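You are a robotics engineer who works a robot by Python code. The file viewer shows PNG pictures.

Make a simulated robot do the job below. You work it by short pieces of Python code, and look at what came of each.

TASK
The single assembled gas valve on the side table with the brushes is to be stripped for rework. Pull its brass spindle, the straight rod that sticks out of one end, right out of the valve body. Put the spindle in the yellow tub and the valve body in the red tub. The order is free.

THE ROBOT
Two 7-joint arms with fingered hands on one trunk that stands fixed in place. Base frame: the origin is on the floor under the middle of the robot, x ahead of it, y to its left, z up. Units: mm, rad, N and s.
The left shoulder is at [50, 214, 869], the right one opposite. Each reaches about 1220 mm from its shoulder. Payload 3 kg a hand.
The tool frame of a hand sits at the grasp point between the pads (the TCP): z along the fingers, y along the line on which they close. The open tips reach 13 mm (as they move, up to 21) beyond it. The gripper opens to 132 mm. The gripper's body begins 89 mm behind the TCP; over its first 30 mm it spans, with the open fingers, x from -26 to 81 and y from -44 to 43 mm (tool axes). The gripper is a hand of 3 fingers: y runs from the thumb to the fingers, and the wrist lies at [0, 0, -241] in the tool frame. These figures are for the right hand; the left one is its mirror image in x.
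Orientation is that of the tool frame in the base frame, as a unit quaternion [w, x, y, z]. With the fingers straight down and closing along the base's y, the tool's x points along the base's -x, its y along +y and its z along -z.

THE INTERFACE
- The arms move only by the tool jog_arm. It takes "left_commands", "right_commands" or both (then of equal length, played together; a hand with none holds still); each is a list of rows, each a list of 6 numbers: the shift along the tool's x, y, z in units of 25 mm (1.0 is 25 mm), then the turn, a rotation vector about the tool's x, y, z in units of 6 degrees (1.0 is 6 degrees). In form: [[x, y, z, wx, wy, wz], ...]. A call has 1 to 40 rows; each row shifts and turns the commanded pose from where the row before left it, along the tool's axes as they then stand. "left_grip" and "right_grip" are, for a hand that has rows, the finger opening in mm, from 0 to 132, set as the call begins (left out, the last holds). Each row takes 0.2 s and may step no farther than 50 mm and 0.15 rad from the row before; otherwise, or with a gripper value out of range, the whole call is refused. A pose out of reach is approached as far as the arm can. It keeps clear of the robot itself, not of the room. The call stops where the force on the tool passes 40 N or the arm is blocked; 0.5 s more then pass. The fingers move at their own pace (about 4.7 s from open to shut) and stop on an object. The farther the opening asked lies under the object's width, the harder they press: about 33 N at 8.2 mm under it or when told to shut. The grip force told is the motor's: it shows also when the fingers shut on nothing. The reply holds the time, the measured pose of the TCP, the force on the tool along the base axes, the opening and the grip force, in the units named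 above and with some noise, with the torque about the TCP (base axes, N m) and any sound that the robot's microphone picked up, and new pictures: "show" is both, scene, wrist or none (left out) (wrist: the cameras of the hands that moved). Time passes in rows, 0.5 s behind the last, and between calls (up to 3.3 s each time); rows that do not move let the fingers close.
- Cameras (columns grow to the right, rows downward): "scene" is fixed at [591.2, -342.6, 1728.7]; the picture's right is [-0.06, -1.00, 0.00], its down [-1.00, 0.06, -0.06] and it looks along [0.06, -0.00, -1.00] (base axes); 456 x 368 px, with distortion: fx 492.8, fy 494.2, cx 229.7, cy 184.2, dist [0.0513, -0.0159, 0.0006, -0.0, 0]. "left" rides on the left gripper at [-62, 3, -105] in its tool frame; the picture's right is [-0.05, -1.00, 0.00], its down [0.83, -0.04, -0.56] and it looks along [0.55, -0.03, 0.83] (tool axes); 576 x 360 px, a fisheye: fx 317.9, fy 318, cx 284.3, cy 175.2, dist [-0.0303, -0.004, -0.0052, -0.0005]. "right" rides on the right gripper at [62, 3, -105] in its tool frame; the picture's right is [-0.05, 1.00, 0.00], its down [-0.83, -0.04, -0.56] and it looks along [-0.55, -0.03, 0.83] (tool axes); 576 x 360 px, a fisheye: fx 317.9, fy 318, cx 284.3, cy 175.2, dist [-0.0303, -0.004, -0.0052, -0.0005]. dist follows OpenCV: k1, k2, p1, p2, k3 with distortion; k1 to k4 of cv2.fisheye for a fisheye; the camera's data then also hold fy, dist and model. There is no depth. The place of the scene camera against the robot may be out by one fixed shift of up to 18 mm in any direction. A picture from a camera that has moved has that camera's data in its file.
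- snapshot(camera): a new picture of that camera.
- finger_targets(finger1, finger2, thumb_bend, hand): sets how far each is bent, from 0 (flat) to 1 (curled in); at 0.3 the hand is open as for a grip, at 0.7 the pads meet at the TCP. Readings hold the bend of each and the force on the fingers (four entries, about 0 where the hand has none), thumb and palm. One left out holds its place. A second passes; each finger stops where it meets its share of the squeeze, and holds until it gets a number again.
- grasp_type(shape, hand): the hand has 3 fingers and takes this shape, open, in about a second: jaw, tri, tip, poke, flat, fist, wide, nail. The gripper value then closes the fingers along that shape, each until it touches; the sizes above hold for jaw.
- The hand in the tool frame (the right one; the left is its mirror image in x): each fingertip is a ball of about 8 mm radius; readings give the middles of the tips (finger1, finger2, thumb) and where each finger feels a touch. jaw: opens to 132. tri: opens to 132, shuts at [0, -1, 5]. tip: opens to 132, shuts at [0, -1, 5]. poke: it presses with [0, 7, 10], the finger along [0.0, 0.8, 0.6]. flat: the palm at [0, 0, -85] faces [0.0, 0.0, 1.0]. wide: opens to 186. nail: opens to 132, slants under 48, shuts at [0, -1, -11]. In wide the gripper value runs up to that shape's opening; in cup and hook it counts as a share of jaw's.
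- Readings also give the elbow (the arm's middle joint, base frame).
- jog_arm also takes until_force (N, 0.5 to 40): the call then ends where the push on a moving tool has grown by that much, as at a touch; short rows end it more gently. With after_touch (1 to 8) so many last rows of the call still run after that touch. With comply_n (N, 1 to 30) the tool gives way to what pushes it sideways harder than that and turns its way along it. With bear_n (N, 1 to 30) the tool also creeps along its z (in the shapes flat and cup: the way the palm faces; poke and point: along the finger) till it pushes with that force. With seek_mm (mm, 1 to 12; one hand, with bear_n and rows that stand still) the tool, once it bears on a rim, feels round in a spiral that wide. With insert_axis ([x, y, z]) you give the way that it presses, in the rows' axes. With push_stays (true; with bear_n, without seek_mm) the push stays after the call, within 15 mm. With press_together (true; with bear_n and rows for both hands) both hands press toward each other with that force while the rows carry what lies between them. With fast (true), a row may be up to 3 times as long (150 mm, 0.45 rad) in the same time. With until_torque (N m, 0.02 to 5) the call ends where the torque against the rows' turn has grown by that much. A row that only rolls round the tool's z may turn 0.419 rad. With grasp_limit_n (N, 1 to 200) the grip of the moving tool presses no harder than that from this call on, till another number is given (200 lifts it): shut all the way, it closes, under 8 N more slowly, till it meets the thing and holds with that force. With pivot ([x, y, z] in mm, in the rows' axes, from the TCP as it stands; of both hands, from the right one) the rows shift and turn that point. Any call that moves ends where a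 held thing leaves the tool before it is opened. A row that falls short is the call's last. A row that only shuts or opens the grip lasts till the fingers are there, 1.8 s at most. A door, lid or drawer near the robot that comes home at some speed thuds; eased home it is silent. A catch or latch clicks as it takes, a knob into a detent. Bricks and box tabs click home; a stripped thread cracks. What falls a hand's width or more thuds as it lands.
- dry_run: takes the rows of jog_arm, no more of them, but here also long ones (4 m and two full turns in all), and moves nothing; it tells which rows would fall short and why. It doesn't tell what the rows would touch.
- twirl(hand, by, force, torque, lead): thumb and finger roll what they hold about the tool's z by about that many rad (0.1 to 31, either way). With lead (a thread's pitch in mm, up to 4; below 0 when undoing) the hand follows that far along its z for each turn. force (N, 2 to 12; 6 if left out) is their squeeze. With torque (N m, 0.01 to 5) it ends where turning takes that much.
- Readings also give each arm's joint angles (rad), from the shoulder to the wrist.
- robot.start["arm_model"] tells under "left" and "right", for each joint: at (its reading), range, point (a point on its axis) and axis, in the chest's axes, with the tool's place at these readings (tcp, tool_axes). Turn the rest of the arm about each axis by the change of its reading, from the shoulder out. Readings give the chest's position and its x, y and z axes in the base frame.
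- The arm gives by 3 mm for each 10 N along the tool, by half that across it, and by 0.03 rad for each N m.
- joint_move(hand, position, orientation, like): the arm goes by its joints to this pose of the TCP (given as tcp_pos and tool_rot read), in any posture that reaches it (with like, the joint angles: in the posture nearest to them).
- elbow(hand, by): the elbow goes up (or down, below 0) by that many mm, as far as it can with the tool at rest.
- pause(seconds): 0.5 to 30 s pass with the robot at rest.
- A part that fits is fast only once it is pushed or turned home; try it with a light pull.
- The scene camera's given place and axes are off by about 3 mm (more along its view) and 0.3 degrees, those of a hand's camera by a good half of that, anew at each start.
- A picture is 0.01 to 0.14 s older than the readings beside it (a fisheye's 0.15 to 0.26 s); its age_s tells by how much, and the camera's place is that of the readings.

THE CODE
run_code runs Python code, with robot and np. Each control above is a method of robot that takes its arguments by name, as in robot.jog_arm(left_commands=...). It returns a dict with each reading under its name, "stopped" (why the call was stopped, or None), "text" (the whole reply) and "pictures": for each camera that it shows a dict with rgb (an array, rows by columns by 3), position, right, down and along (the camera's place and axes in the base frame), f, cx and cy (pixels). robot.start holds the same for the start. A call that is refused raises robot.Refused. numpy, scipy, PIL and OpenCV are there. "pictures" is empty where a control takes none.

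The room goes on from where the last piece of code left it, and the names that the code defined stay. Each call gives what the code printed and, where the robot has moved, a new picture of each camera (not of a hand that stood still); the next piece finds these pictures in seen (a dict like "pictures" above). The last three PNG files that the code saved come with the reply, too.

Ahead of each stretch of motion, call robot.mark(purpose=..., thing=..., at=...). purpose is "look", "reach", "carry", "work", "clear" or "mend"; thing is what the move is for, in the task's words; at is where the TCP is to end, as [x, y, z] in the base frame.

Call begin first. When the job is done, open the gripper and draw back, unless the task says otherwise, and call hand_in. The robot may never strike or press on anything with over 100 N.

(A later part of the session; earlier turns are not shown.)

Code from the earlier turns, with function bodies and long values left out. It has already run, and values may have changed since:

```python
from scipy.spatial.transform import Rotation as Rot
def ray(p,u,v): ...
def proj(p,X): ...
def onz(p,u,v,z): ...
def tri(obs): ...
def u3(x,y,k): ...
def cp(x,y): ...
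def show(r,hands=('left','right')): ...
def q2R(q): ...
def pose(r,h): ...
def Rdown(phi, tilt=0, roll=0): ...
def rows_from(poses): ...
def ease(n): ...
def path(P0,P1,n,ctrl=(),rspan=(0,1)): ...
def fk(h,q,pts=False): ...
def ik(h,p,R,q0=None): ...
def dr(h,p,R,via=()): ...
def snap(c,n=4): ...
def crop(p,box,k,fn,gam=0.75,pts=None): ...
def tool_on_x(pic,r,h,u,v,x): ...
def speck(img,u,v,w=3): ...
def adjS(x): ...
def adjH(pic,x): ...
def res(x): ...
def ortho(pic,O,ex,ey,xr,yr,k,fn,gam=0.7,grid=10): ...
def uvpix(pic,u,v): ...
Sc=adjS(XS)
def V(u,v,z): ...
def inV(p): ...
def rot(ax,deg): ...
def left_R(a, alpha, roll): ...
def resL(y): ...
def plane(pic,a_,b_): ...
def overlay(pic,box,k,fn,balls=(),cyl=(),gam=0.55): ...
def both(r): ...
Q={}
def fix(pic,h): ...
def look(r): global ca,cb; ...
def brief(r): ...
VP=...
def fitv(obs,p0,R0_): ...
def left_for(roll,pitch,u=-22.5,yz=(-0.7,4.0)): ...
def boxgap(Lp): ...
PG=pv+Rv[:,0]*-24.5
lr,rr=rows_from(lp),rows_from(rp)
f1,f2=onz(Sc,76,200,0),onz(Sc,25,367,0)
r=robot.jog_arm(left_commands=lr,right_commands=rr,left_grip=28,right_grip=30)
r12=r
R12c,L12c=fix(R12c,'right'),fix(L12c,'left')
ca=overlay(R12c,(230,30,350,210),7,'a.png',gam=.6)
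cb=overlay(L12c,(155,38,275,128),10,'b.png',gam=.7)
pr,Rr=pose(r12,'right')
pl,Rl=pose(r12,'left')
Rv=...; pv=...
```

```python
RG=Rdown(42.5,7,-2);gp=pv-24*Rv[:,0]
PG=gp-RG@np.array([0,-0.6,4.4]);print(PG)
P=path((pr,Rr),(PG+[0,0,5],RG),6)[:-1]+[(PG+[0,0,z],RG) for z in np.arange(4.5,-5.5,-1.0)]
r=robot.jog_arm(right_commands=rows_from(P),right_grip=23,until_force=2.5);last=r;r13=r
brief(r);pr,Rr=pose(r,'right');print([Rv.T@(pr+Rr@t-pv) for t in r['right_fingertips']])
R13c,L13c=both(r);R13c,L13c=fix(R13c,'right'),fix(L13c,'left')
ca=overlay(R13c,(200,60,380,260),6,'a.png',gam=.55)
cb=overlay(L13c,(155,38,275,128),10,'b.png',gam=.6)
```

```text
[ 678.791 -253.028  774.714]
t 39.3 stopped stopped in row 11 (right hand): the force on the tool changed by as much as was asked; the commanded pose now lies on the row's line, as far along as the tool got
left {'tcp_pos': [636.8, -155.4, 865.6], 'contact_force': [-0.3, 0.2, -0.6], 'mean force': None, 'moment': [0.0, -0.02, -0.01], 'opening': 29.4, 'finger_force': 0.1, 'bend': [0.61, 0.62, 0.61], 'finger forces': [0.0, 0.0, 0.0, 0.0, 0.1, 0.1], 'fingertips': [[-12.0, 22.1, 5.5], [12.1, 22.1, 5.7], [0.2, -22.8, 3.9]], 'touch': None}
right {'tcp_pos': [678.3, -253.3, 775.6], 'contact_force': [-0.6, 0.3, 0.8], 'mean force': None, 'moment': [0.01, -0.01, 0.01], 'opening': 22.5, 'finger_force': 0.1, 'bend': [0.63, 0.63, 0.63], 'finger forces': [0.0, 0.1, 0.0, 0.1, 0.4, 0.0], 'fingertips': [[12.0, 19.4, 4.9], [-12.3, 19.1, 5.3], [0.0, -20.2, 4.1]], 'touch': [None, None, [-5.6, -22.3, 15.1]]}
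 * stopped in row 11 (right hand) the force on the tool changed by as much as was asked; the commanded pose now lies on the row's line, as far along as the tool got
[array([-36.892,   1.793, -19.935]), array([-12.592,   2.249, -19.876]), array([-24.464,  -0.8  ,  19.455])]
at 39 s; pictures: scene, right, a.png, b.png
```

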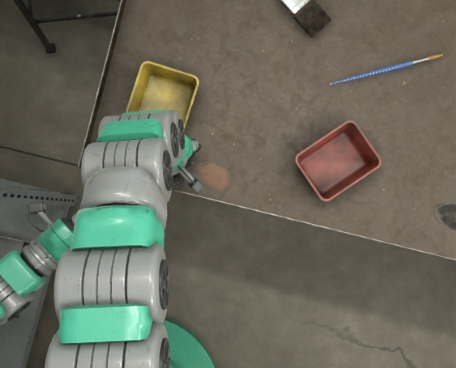

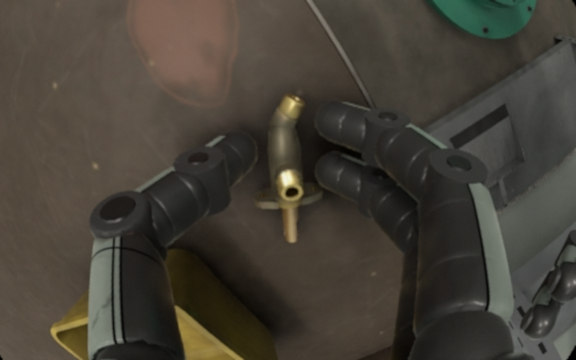

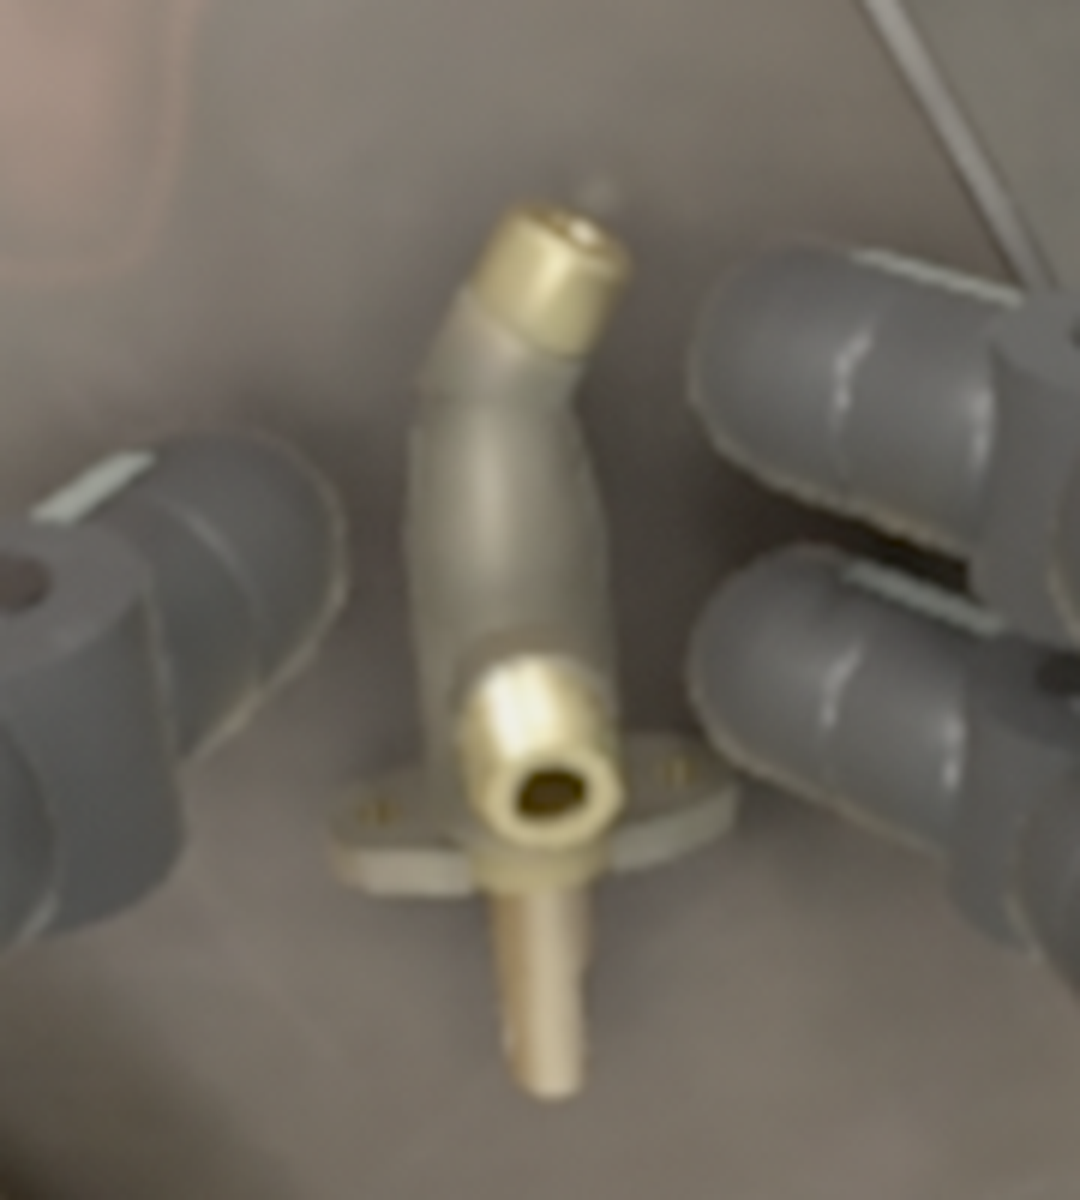

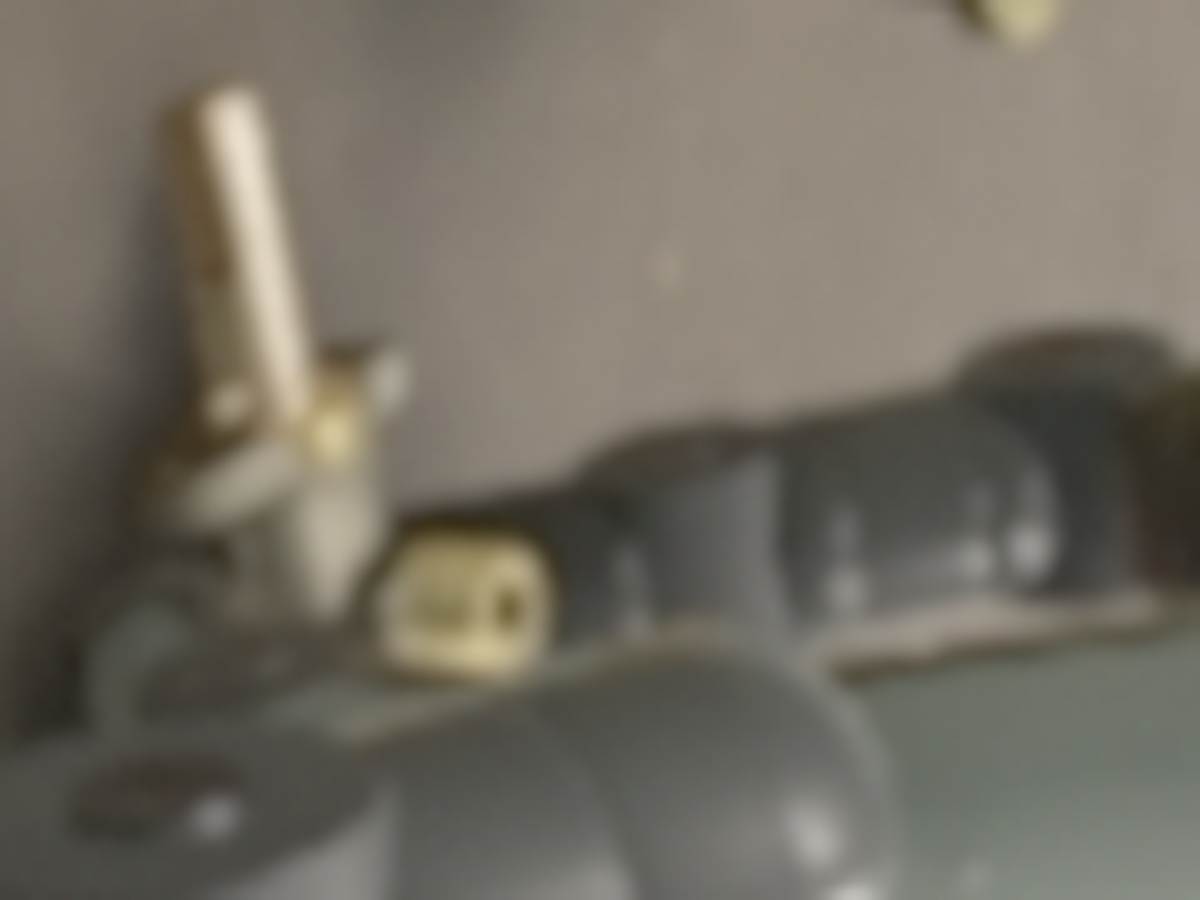

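```python
r=robot.jog_arm(right_commands=[[0]*6]*7,right_grip=0,grasp_limit_n=26);last=r;r14=r
brief(r);pr,Rr=pose(r,'right');print([Rv.T@(pr+Rr@t-pv) for t in r['right_fingertips']])
R14c,L14c=both(r);R14c,L14c=fix(R14c,'right'),fix(L14c,'left')
ca=overlay(R14c,(200,60,380,260),6,'a.png',gam=.55)
cb=overlay(L14c,(155,38,275,128),10,'b.png',gam=.6)
```

```text
t 41.7 stopped None
left {'tcp_pos': [636.7, -155.4, 865.6], 'contact_force': [-0.5, -0.5, -0.9], 'mean force': [0.0, -0.03, -0.05], 'moment': [0.01, -0.02, 0.01], 'opening': 29.4, 'finger_force': 0.1, 'bend': [0.61, 0.62, 0.61], 'finger forces': [0.0, 0.1, 0.1, 0.1, 0.1, 0.0], 'fingertips': [[-12.0, 22.1, 5.5], [12.1, 22.1, 5.7], [0.2, -22.8, 3.9]], 'touch': None}
right {'tcp_pos': [678.3, -253.3, 775.5], 'contact_force': [-0.6, 0.1, 0.9], 'mean force': [0.12, 0.06, 0.46], 'moment': [0.02, -0.01, 0.01], 'opening': 8.6, 'finger_force': 18.0, 'bend': [0.68, 0.67, 0.68], 'finger forces': [8.1, 10.4, 0.1, 0.0, 18.1, 0.1], 'fingertips': [[11.8, 10.9, 5.4], [-12.0, 11.7, 4.9], [-0.4, -11.1, 4.9]], 'touch': [[14.6, 6.6, 3.4], [-12.2, 6.8, 5.3], [0.1, -5.6, 3.4]]}
[array([-36.548,   0.354, -11.531]), array([-12.794,   1.836, -12.471]), array([-24.119,  -0.792,  10.316])]
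at 42 s; pictures: scene, right, a.png, b.png
```

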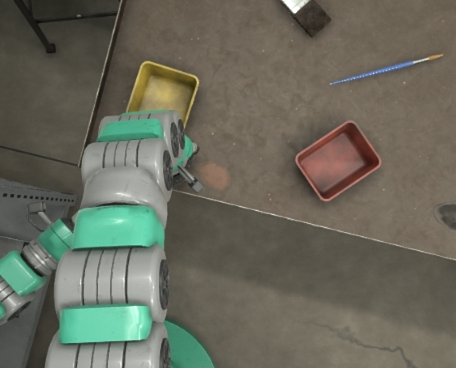

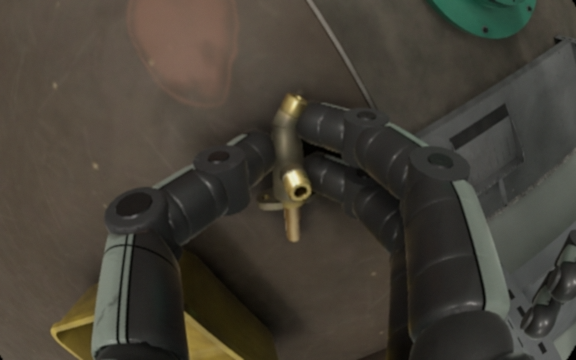

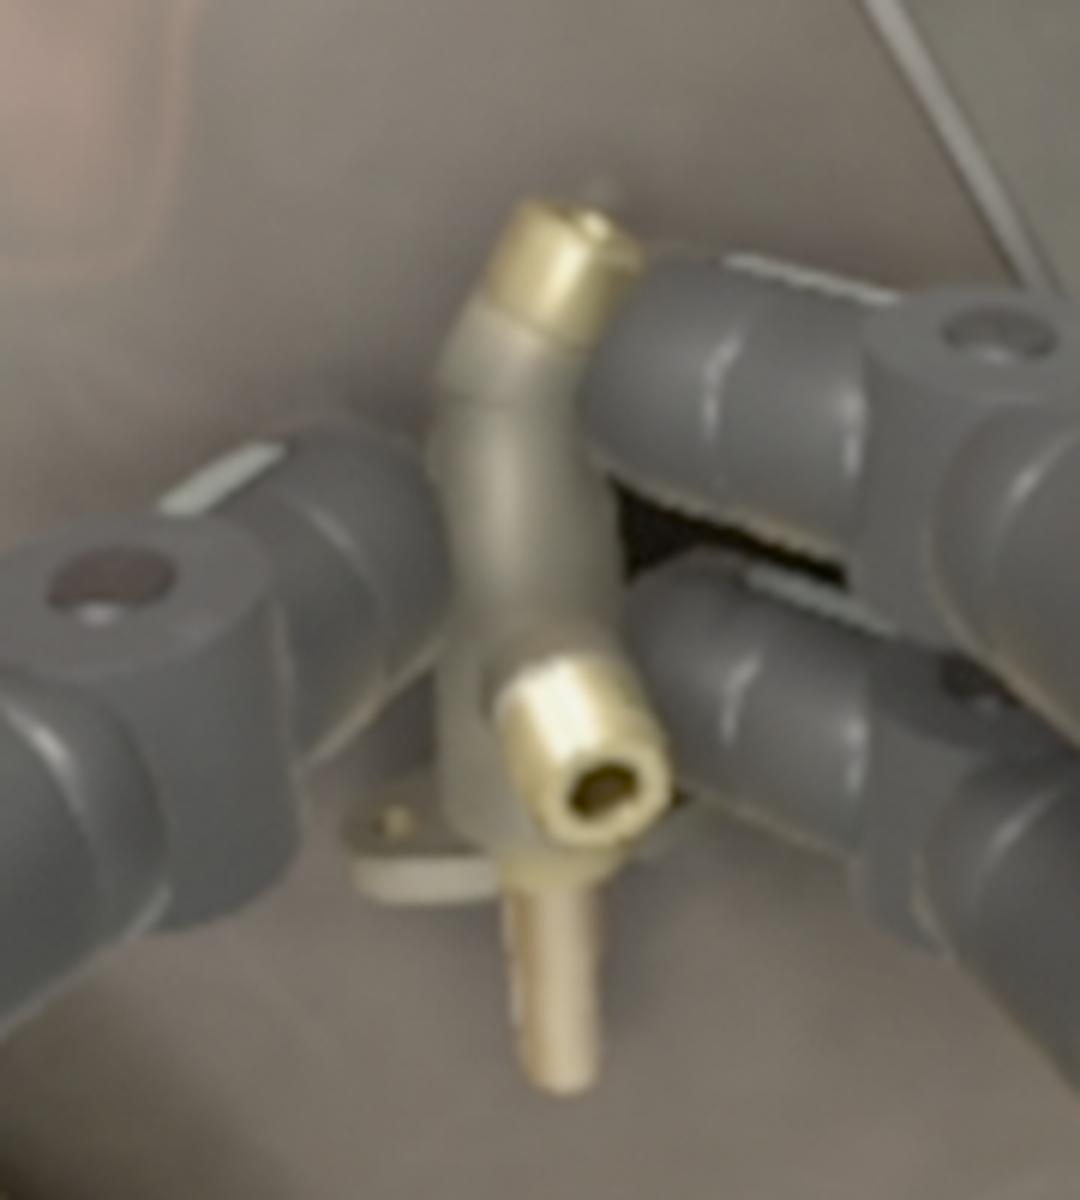

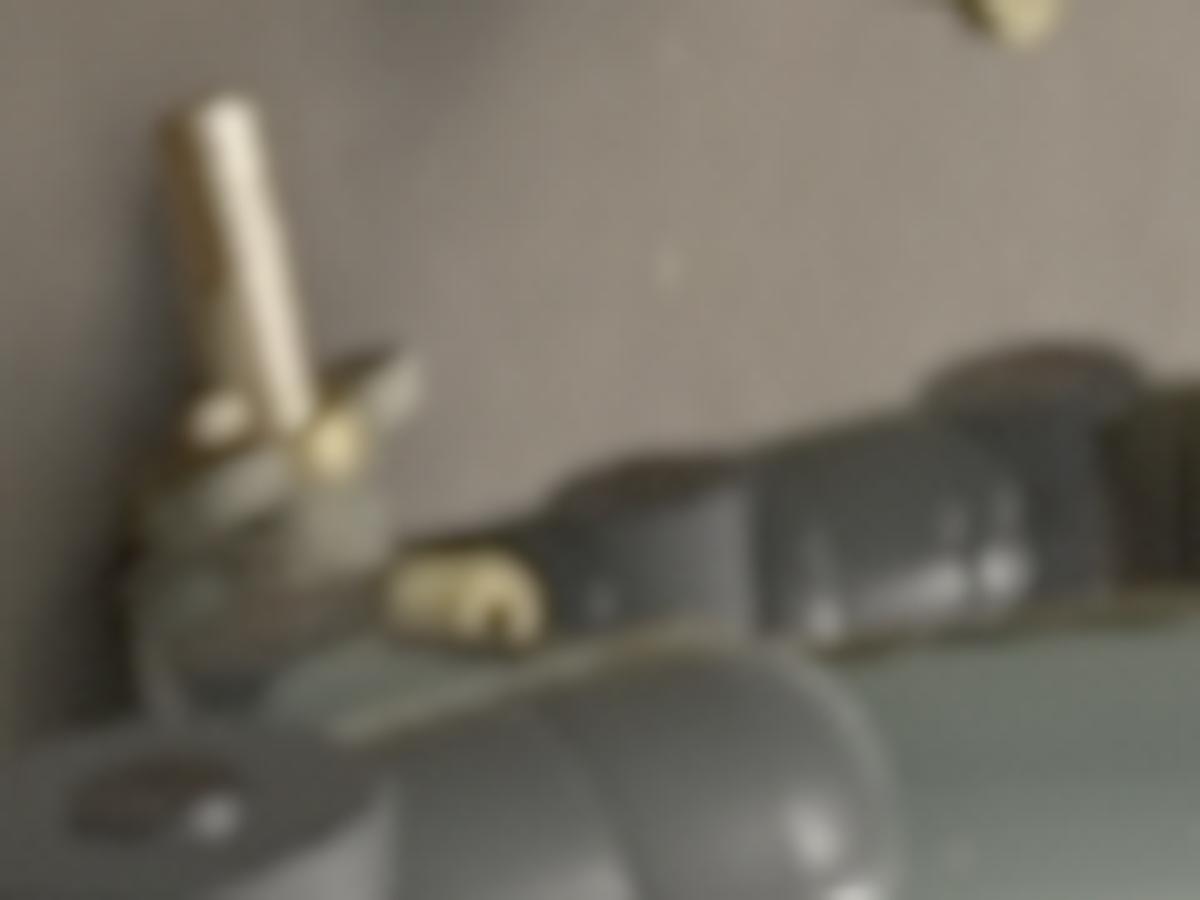

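```python
VP['port']=[-18.5,19.5,0]
pv,Rv=fitv([(R14c,'noz',ca(590,228),1),(R14c,'holeB',ca(395,820),1),(R14c,'port',ca(603,788),1),(R14c,'tip',ca(570,1058),1),(L14c,'tip',cb(207,110),1),(L14c,'port',cb(497,620),1),(L14c,'ear1',cb(405,375),.5)],pv,Rv)
pvR,RvR=Rr.T@(pv-pr),Rr.T@Rv;print(pvR,RvR.T)
for t in r14['right_touch']: print(RvR.T@(np.array(t)-pvR))
def left_on(pv,Rv,u=10.0,pitch=3,roll=0,z=4.0,y=-0.5):
    # tool x = -spindle, tool y = -port (fingers under the stub side), tool z = +ear
    R_=np.stack([-Rv[:,0],-Rv[:,1],Rv[:,2]],1)@rot([1,0,0],roll)@rot([0,1,0],pitch)
    return pv+Rv[:,0]*u-R_@np.array([0,y,z]),R_
RMr=Rdown(43,-3,-18);B=np.array([700,-318,845.]);PMr=B-RMr@pvR;RvM=RMr@RvR
PLg,RLg=left_on(B,RvM);print(RvM.T,RLg.T,np.degrees(Rot.from_matrix(Rl.T@RLg).as_rotvec()),np.linalg.det(RLg))
PRE=PLg-RLg[:,2]*32+RvM[:,0]*3
pl,Rl=pose(last,'left')
rp=path((pr,Rr),(PMr,RMr),10,ctrl=[pr+[0,0,60]],rspan=(0.25,1));rp+=[rp[-1]]*4
lp=[(pl,Rl)]*3+path((pl,Rl),(PRE,RLg),11,ctrl=[PRE-RLg[:,2]*50+RvM[:,0]*25])
lr,rr=rows_from(lp),rows_from(rp)
print(robot.dry_run(left_commands=lr,right_commands=rr)['text'])
for A,Bq in zip(lp,rp): print(Bq[1].T@(A[0]-Bq[0]))
```

```text
res [-0.2 -1.7  1.1  0.3  0.6 -0.3 -0.8 -0.6 -0.8 -3.   2.7 -0.4 -0.9 -1.9]
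[-24.936   0.68    4.641] [[-1.     0.015  0.027]
 [-0.023  0.203 -0.979]
 [-0.02  -0.979 -0.203]]
[-39.462   1.506  -6.339]
[-12.621   0.306  -6.382]
[-25.152  -0.642   5.896]
[[ 0.727  0.686  0.029]
 [ 0.054 -0.099  0.994]
 [ 0.685 -0.721 -0.109]] [[-0.762 -0.648 -0.023]
 [-0.054  0.099 -0.994]
 [ 0.646 -0.755 -0.11 ]] [ 5.679 -1.665  1.923] 0.9999999999999996
every row is in reach
left fingertips at the last pose, as now bent (base frame): [[698.0, -275.0, 827.0], [680.0, -290.0, 826.0], [691.0, -286.0, 871.0]]
right fingertips at the last pose, as now bent (base frame): [[666.0, -335.0, 846.0], [683.0, -318.0, 848.0], [690.0, -343.0, 841.0]]
[-25.174 103.189 -90.285]
[-25.619 103.123 -86.992]
[-27.2   103.464 -78.461]
[-30.69  105.58  -66.528]
[-36.243 107.756 -50.513]
[-42.517 106.858 -32.292]
[-48.839 103.447 -14.405]
[-54.347  97.958   1.174]
[-57.978  90.498  12.895]
[-58.499  80.745  19.429]
[-54.666  68.029  19.716]
[-48.643  54.883  16.928]
[-43.681  44.791  14.753]
[-40.315  38.307  13.336]
[-39.078  35.996  12.827]
at 42 s; pictures: scene
```

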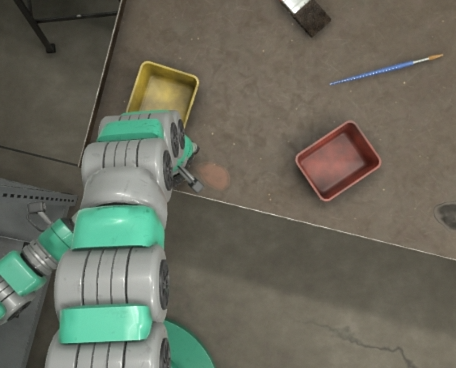

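```python
B=np.array([700,-322,850.]);PMr=B-RMr@pvR
PLg,RLg=left_on(B,RvM);PRE=PLg-RLg[:,2]*30+RvM[:,0]*3
rp=path((pr,Rr),(PMr,RMr),10,ctrl=[pr+[0,0,60]],rspan=(0.25,1));rp+=[rp[-1]]*4
lp=[(pl,Rl)]*3+path((pl,Rl),(PRE,RLg),11,ctrl=[PRE-RLg[:,2]*50+RvM[:,0]*20])
robot.mark(purpose='carry',thing='gas valve',at=[float(v) for v in PMr])
r=robot.jog_arm(left_commands=rows_from(lp),right_commands=rows_from(rp));last=r;r15=r
brief(r);print(PRE,PMr)
R15c,L15c=both(r);R15c,L15c=fix(R15c,'right'),fix(L15c,'left')
ca=overlay(R15c,(220,70,420,280),6,'a.png',gam=.5)
cb=overlay(L15c,(190,70,380,250),6,'b.png',gam=.55)
```

```text
t 44.9 stopped None
left {'tcp_pos': [686.4, -287.0, 854.7], 'contact_force': [0.0, 0.4, -0.6], 'mean force': None, 'moment': [0.01, -0.02, -0.03], 'opening': 29.4, 'finger_force': 0.0, 'bend': [0.61, 0.62, 0.61], 'finger forces': [0.0, 0.1, 0.0, 0.0, 0.0, 0.0], 'fingertips': [[-12.0, 22.1, 5.5], [12.1, 22.1, 5.7], [0.2, -22.8, 3.9]], 'touch': None}
right {'tcp_pos': [683.1, -338.6, 852.6], 'contact_force': [-0.5, 0.4, -0.6], 'mean force': None, 'moment': [-0.05, 0.01, 0.01], 'opening': 8.6, 'finger_force': 17.9, 'bend': [0.68, 0.67, 0.68], 'finger forces': [7.9, 9.7, 0.0, 0.0, 18.0, 0.0], 'fingertips': [[11.8, 10.9, 5.4], [-12.0, 11.7, 4.9], [-0.4, -11.1, 4.9]], 'touch': [[13.9, 7.4, 3.9], [-11.7, 6.8, 4.9], [0.2, -6.5, 3.2]]}
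[ 687.46  -287.342  853.622] [ 682.753 -340.374  852.956]
at 45 s; pictures: scene, right, left, a.png, b.png
```

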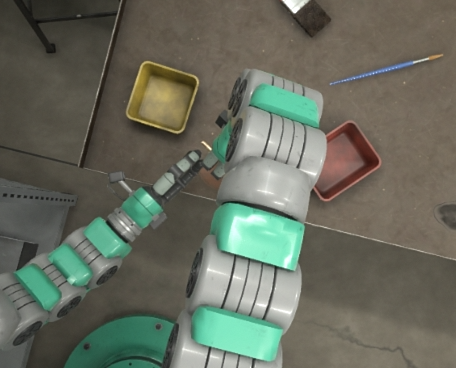

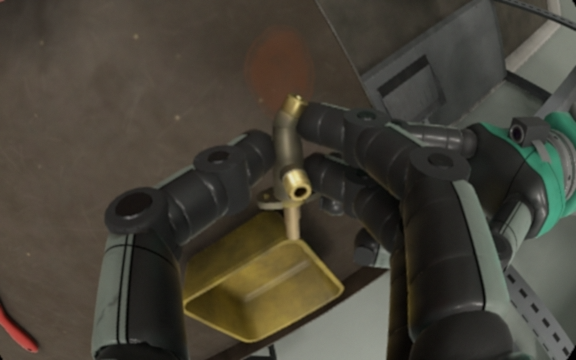

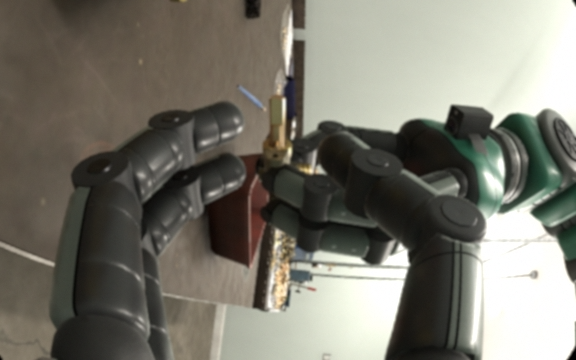

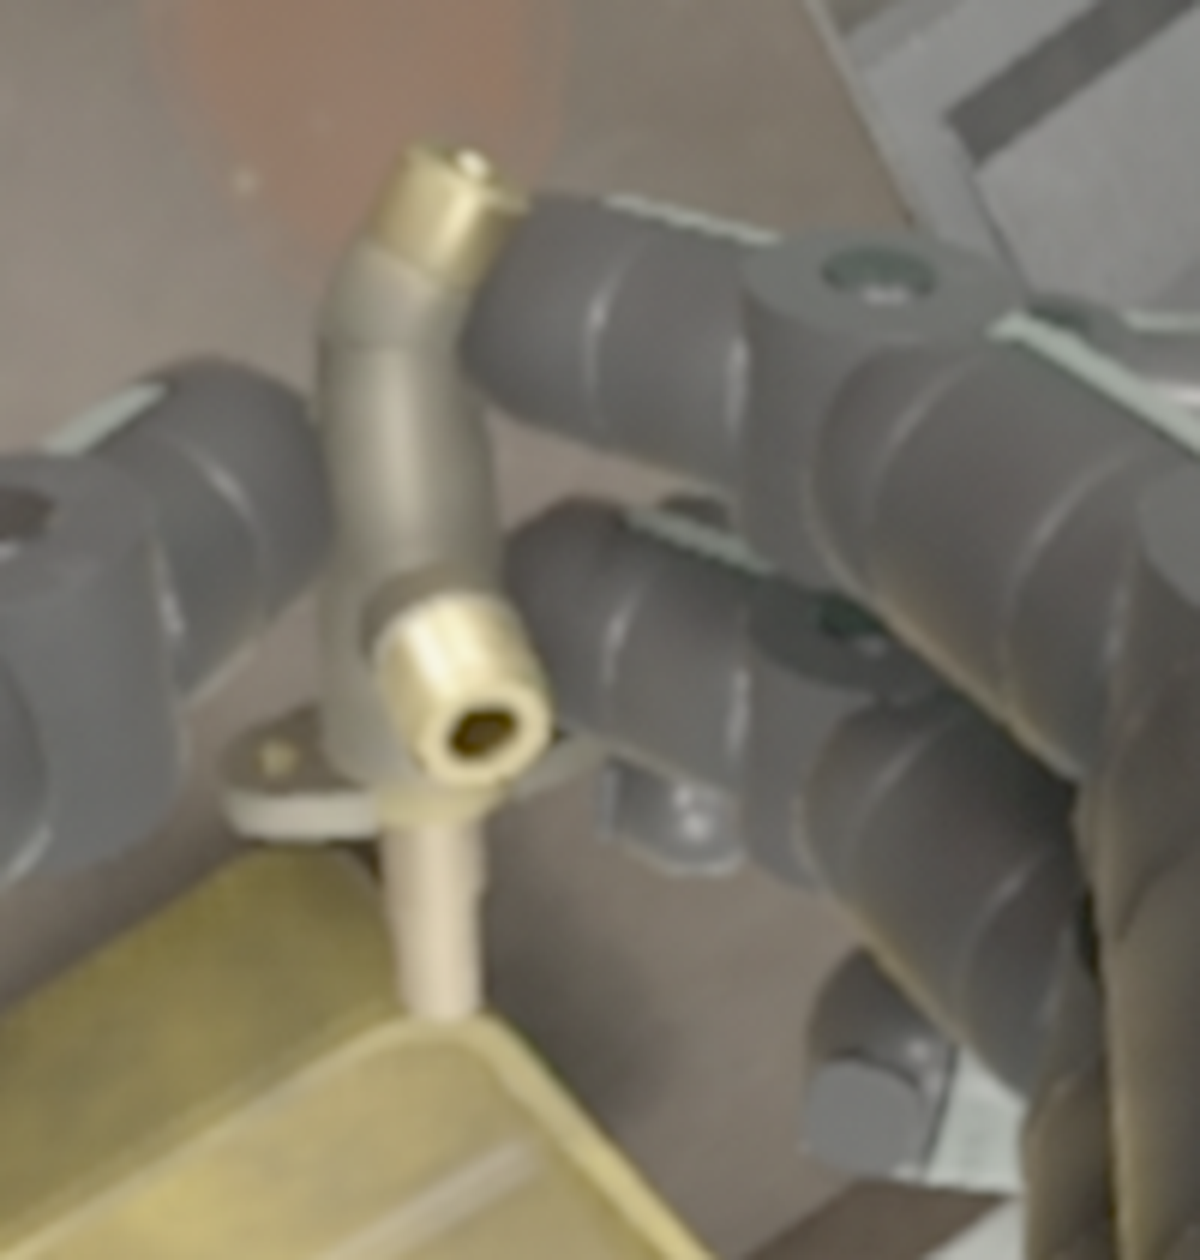

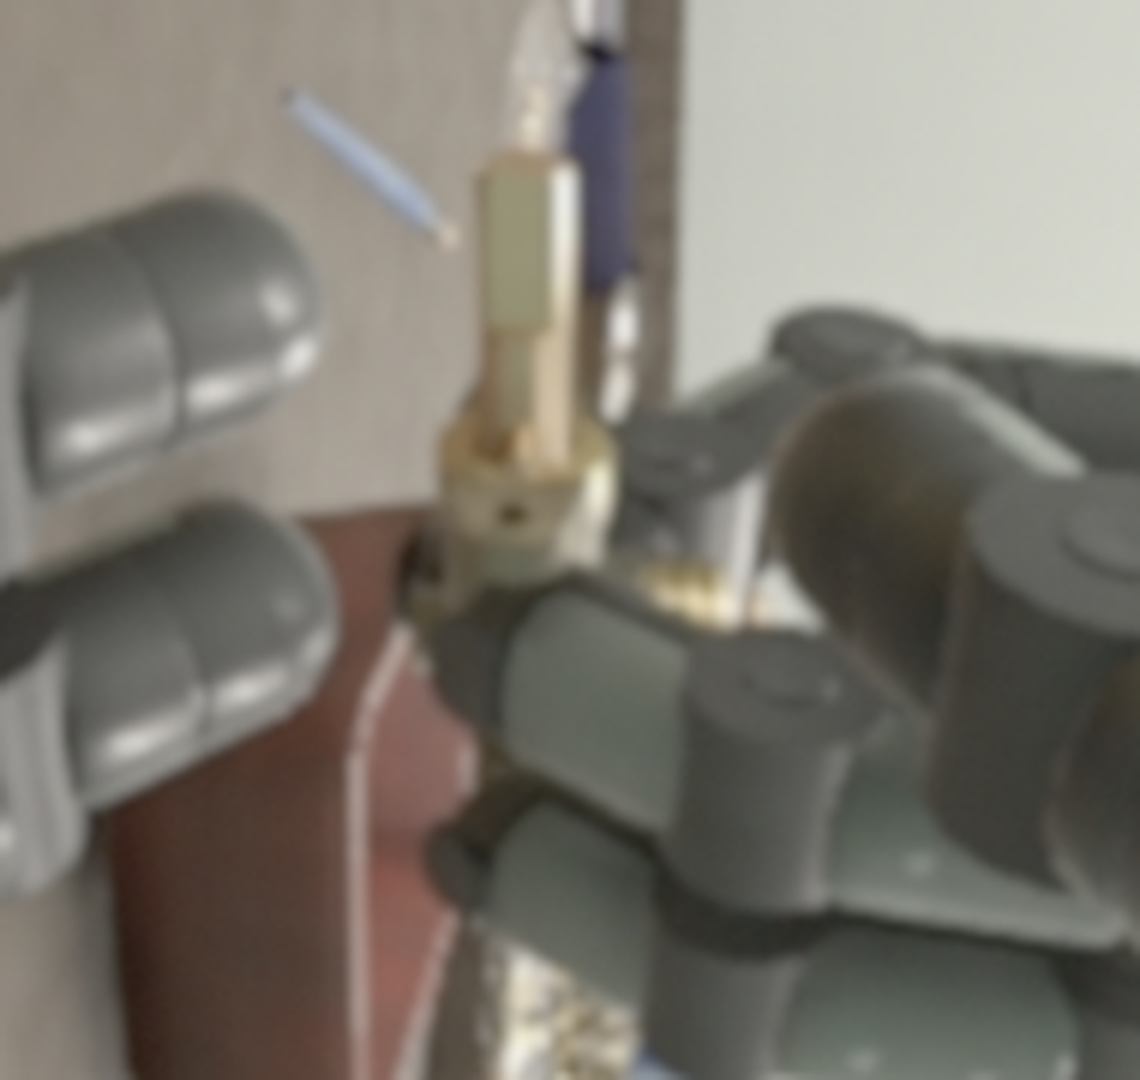

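```python
pr,Rr=pose(r15,'right');pl,Rl=pose(r15,'left')
for nm,a_,b_ in [('tip',cb(530,162),ca(442,992)),('base',cb(528,450),ca(422,765))]:
    X,e=tri([(L15c,*a_),(R15c,*b_)]);Q[nm]=X;print(nm,Rr.T@(X-pr),Rl.T@(X-pl),e)
print(np.linalg.norm(Q['tip']-Q['base']))
pv,Rv=fitv([(R15c,'noz',ca(468,165),1),(R15c,'holeB',ca(276,757),1),(R15c,'port',ca(483,728),1),(R15c,'tip',ca(442,992),1),(R15c,'base',ca(422,765),1),(L15c,'tip',cb(530,162),1),(L15c,'base',cb(528,450),1),(L15c,'hole2F',cb(511,507),1)],pr+Rr@pvR,Rr@RvR)
print(Rr.T@(pv-pr),(Rr.T@Rv).T);print(Rl.T@(pv-pl),(Rl.T@Rv).T)
PLg,RLg=left_on(pv,Rv,u=10,pitch=3,roll=0,z=4.2);print(Rl.T@(PLg-pl),np.degrees(Rot.from_matrix(Rl.T@RLg).as_rotvec()))
print('L thumb dip/pip in right',Rr.T@(PLg+RLg@[0,-27,-14]-pr),Rr.T@(PLg+RLg@[0,-48,-44]-pr))
LT=np.array(r15['left_fingertips'])@Rl.T+pl;RT=np.array(r15['right_fingertips'])@Rr.T+pr
cy=[(pv+Rv[:,0]*24.6,Rv[:,0],3.7),(pv,Rv[:,0],7.2)]
overlay(R15c,(220,70,420,280),5,'a.png',list(zip(np.r_[LT,RT],(7.2,7.2,8)*2)),cy,gam=.5)
overlay(L15c,(190,70,380,250),5,'b.png',list(zip(np.r_[LT,RT],(7.2,7.2,8)*2)),cy,gam=.55);
```

```text
tip [-48.333   0.919   5.736] [-12.281   1.696  33.453] [1.0, 1.0]
base [-23.089   0.542   4.366] [12.946  0.783 34.882] [1.3, 1.3]
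25.283791099559412
res [-0.7 -2.   0.4 -0.4  1.1  0.2  0.2 -2.6  0.7 -1.7  0.  -1.7  0.8 -3.7  2.7 -1. ]
[-23.908   0.487   4.697] [[-0.997  0.018  0.069]
 [-0.063  0.225 -0.972]
 [-0.033 -0.974 -0.223]]
[12.123  1.106 34.844] [[-0.997  0.05  -0.063]
 [-0.049 -0.998 -0.025]
 [-0.064 -0.022  0.998]]
[ 2.229  2.211 30.03 ] [ 1.436 -0.636 -2.796]
L thumb dip/pip in right [-35.904  24.36  -16.248] [-37.801  58.302 -29.862]
at 45 s; pictures: a.png, b.png
```

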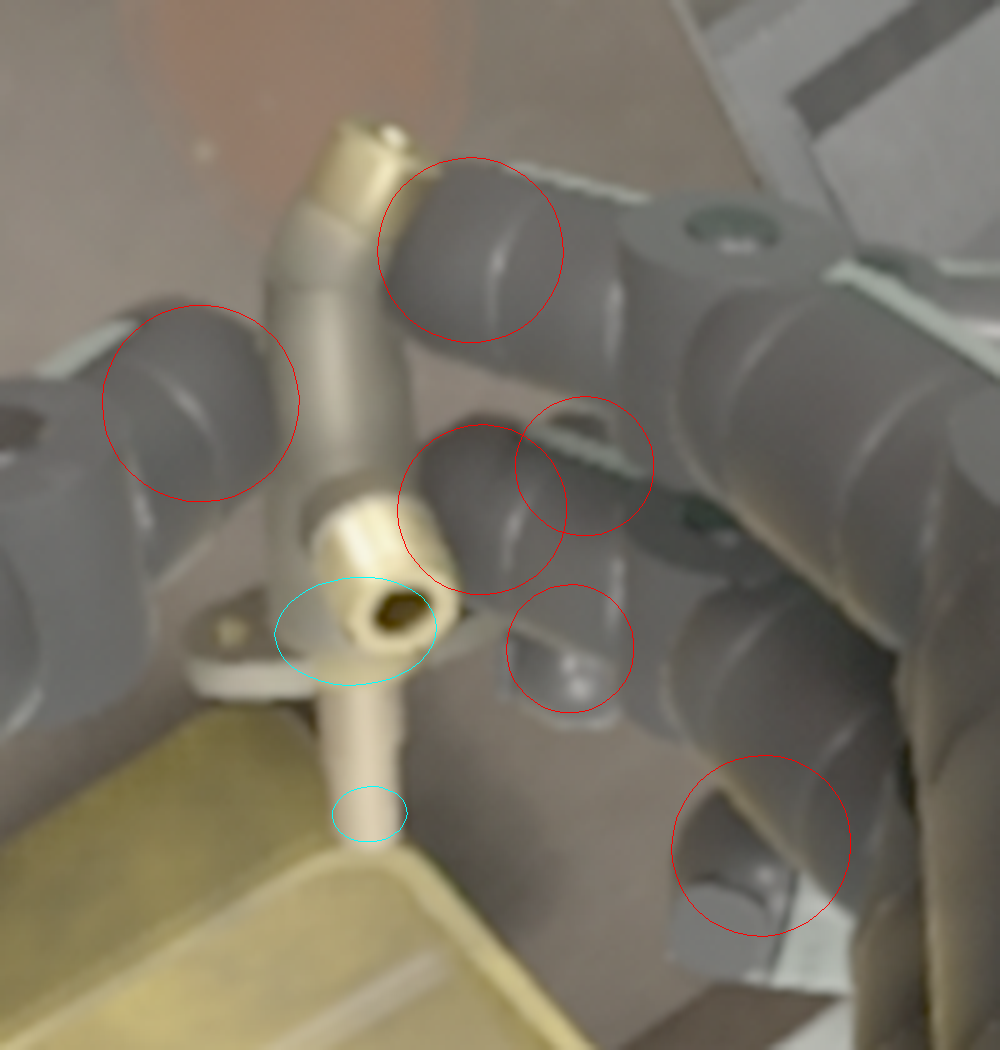

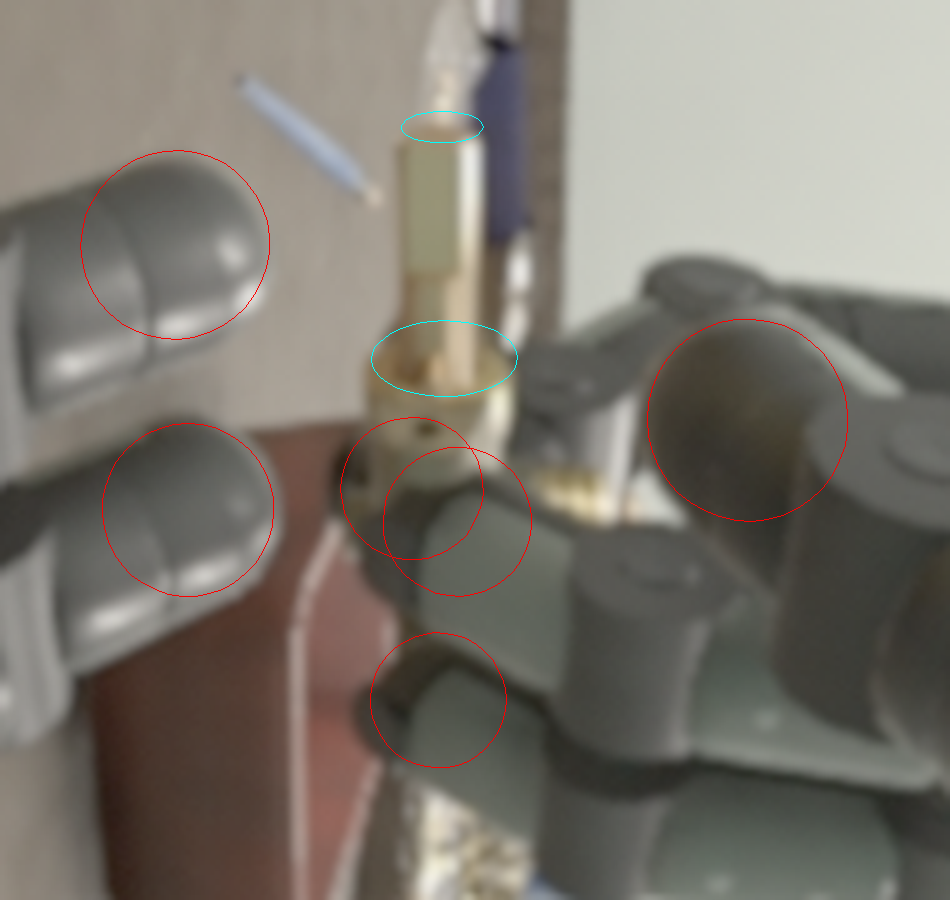

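```python
PLg,RLg=left_on(pv,Rv,u=9.2,pitch=2.5,roll=0,z=4.4,y=-0.3)
robot.mark(purpose='reach',thing='brass spindle',at=[float(v) for v in PLg])
r=robot.jog_arm(left_commands=rows_from(path((pl,Rl),(PLg,RLg),7)),left_grip=20);last=r;r16=r
brief(r);print(PLg)
pr,Rr=pose(r,'right');pl,Rl=pose(r,'left');print([Rv.T@(pl+Rl@t-pv) for t in r['left_fingertips']])
def look(r):
    global ca,cb
    A,B=both(r);A,B=fix(A,'right'),fix(B,'left')
    ca=overlay(A,(220,80,380,300),6,'a.png',gam=.5);cb=overlay(B,(190,70,380,250),6,'b.png',gam=.55)
    return A,B
R16c,L16c=look(r)
```

```text
t 46.7 stopped None
left {'tcp_pos': [703.9, -310.4, 849.5], 'contact_force': [-0.4, 0.6, 0.1], 'mean force': None, 'moment': [-0.04, 0.01, -0.01], 'opening': 19.8, 'finger_force': 0.1, 'bend': [0.64, 0.64, 0.64], 'finger forces': [0.0, 0.1, 0.0, 0.0, 0.0, 0.1], 'fingertips': [[-12.0, 18.2, 5.1], [12.1, 17.3, 5.1], [-0.5, -19.4, 3.9]], 'touch': None}
right {'tcp_pos': [683.1, -338.7, 852.6], 'contact_force': [-0.9, -0.6, -0.4], 'mean force': None, 'moment': [0.02, -0.02, 0.01], 'opening': 8.6, 'finger_force': 18.1, 'bend': [0.68, 0.67, 0.68], 'finger forces': [7.8, 9.6, 0.0, 0.1, 17.9, 0.0], 'fingertips': [[11.8, 10.9, 5.4], [-12.0, 11.7, 4.9], [-0.4, -11.1, 4.9]], 'touch': [[13.5, 7.3, 4.2], [-11.6, 7.2, 5.0], [0.1, -6.0, 4.4]]}
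[ 703.293 -311.306  849.255]
[array([ 22.295, -18.213,   0.967]), array([ -1.785, -17.408,  -0.077]), array([10.709, 19.342, -0.717])]
at 47 s; pictures: scene, left, a.png, b.png
```

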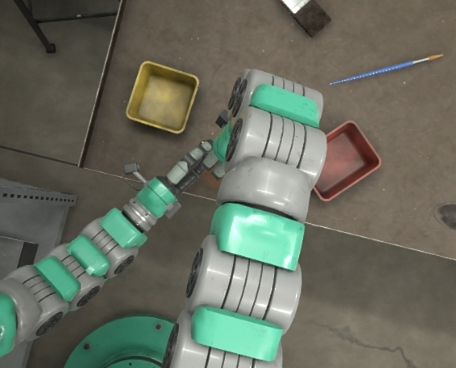

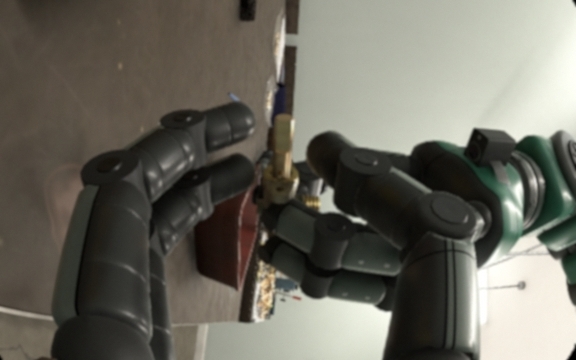

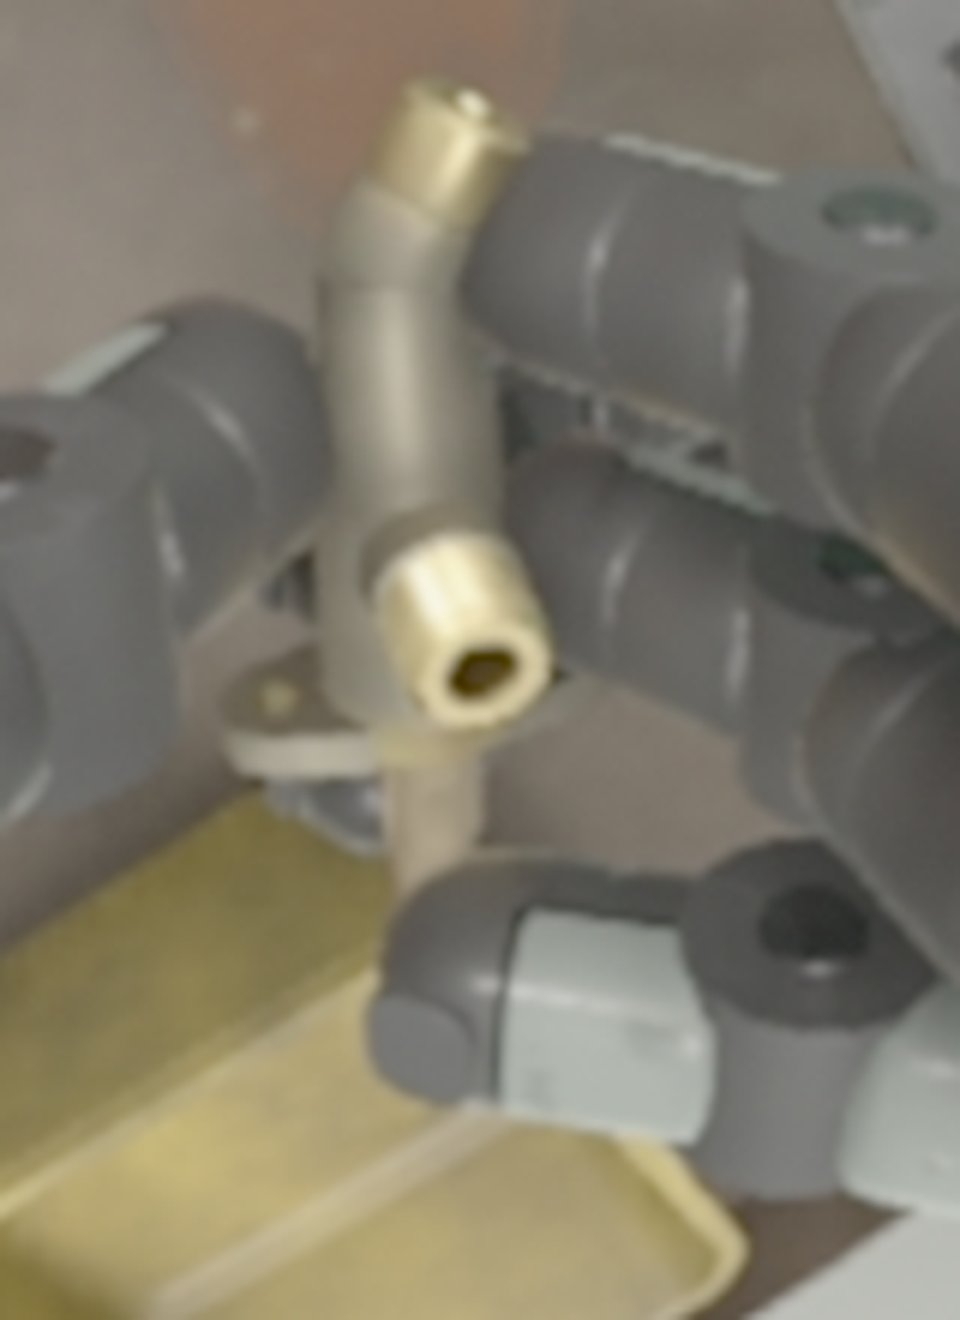

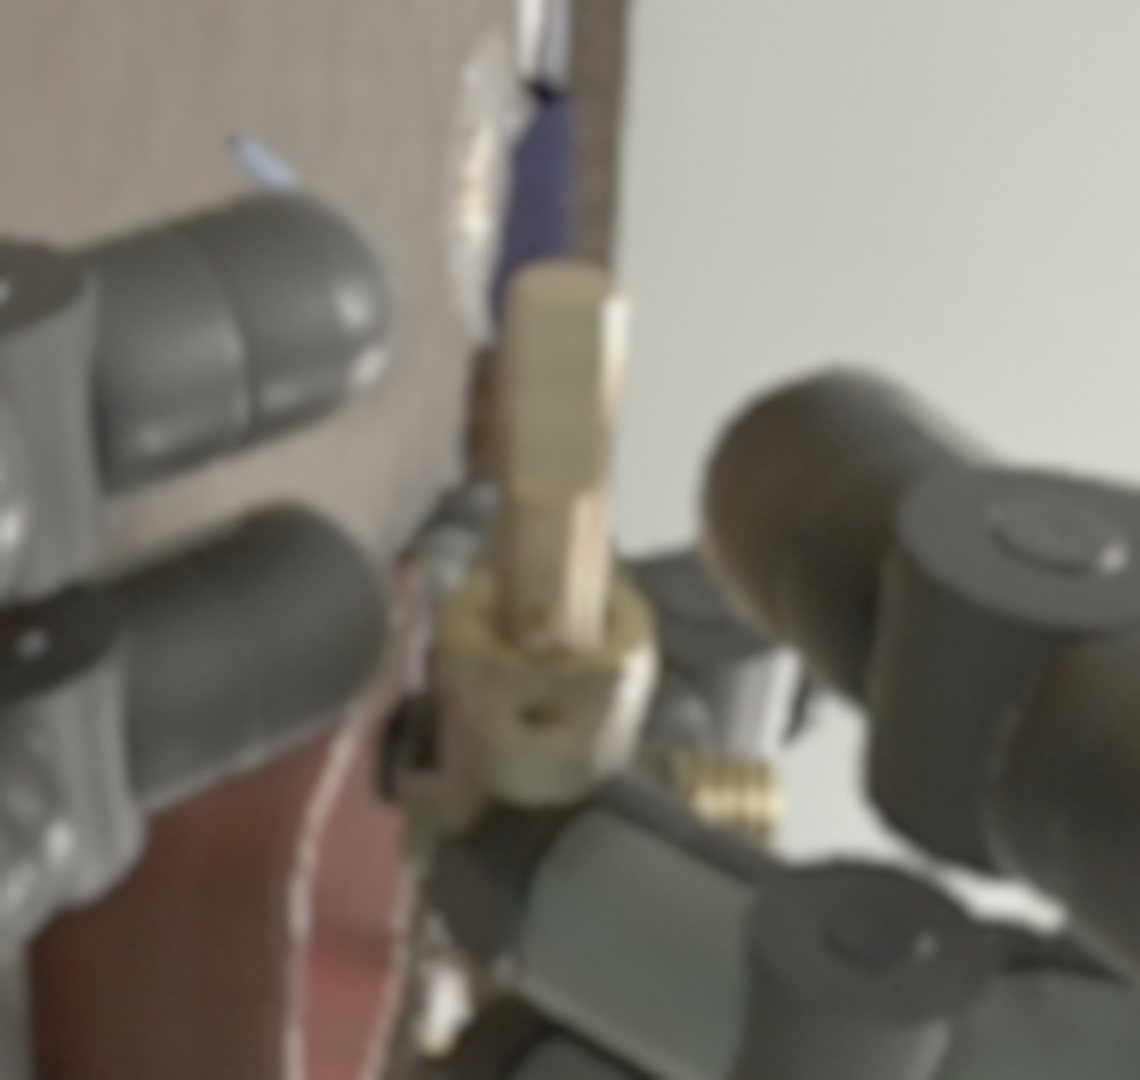

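```python
for nm,a_,b_ in [('tip',cb(568,293),ca(442,932)),('base',cb(550,618),ca(422,705)),('th',cb(828,497),ca(499,969)),('f1',cb(272,310),ca(375,778))]:
    X,e=tri([(L16c,*a_),(R16c,*b_)]);Q[nm]=X;print(nm,Rr.T@(X-pr),Rl.T@(X-pl),e)
LT=np.array(r16['left_fingertips'])@Rl.T+pl
overlay(R16c,(220,120,380,300),6,'a.png',list(zip(LT,(7.2,7.2,8))),cy,gam=.45)
overlay(L16c,(190,70,380,250),5,'b.png',list(zip(LT,(7.2,7.2,8))),cy,gam=.55);
```

```text
tip [-48.217   0.893   5.391] [-13.984  -0.966   4.371] [0.8, 0.8]
base [-23.55    0.359   3.958] [10.707 -0.775  5.46 ] [0.6, 0.6]
th [-35.146   4.833 -12.527] [  0.151 -18.502   4.708] [0.3, 0.3]
f1 [-45.277  -4.211  22.803] [-12.134  17.291   5.441] [1.3, 1.3]
at 47 s; pictures: a.png, b.png
```

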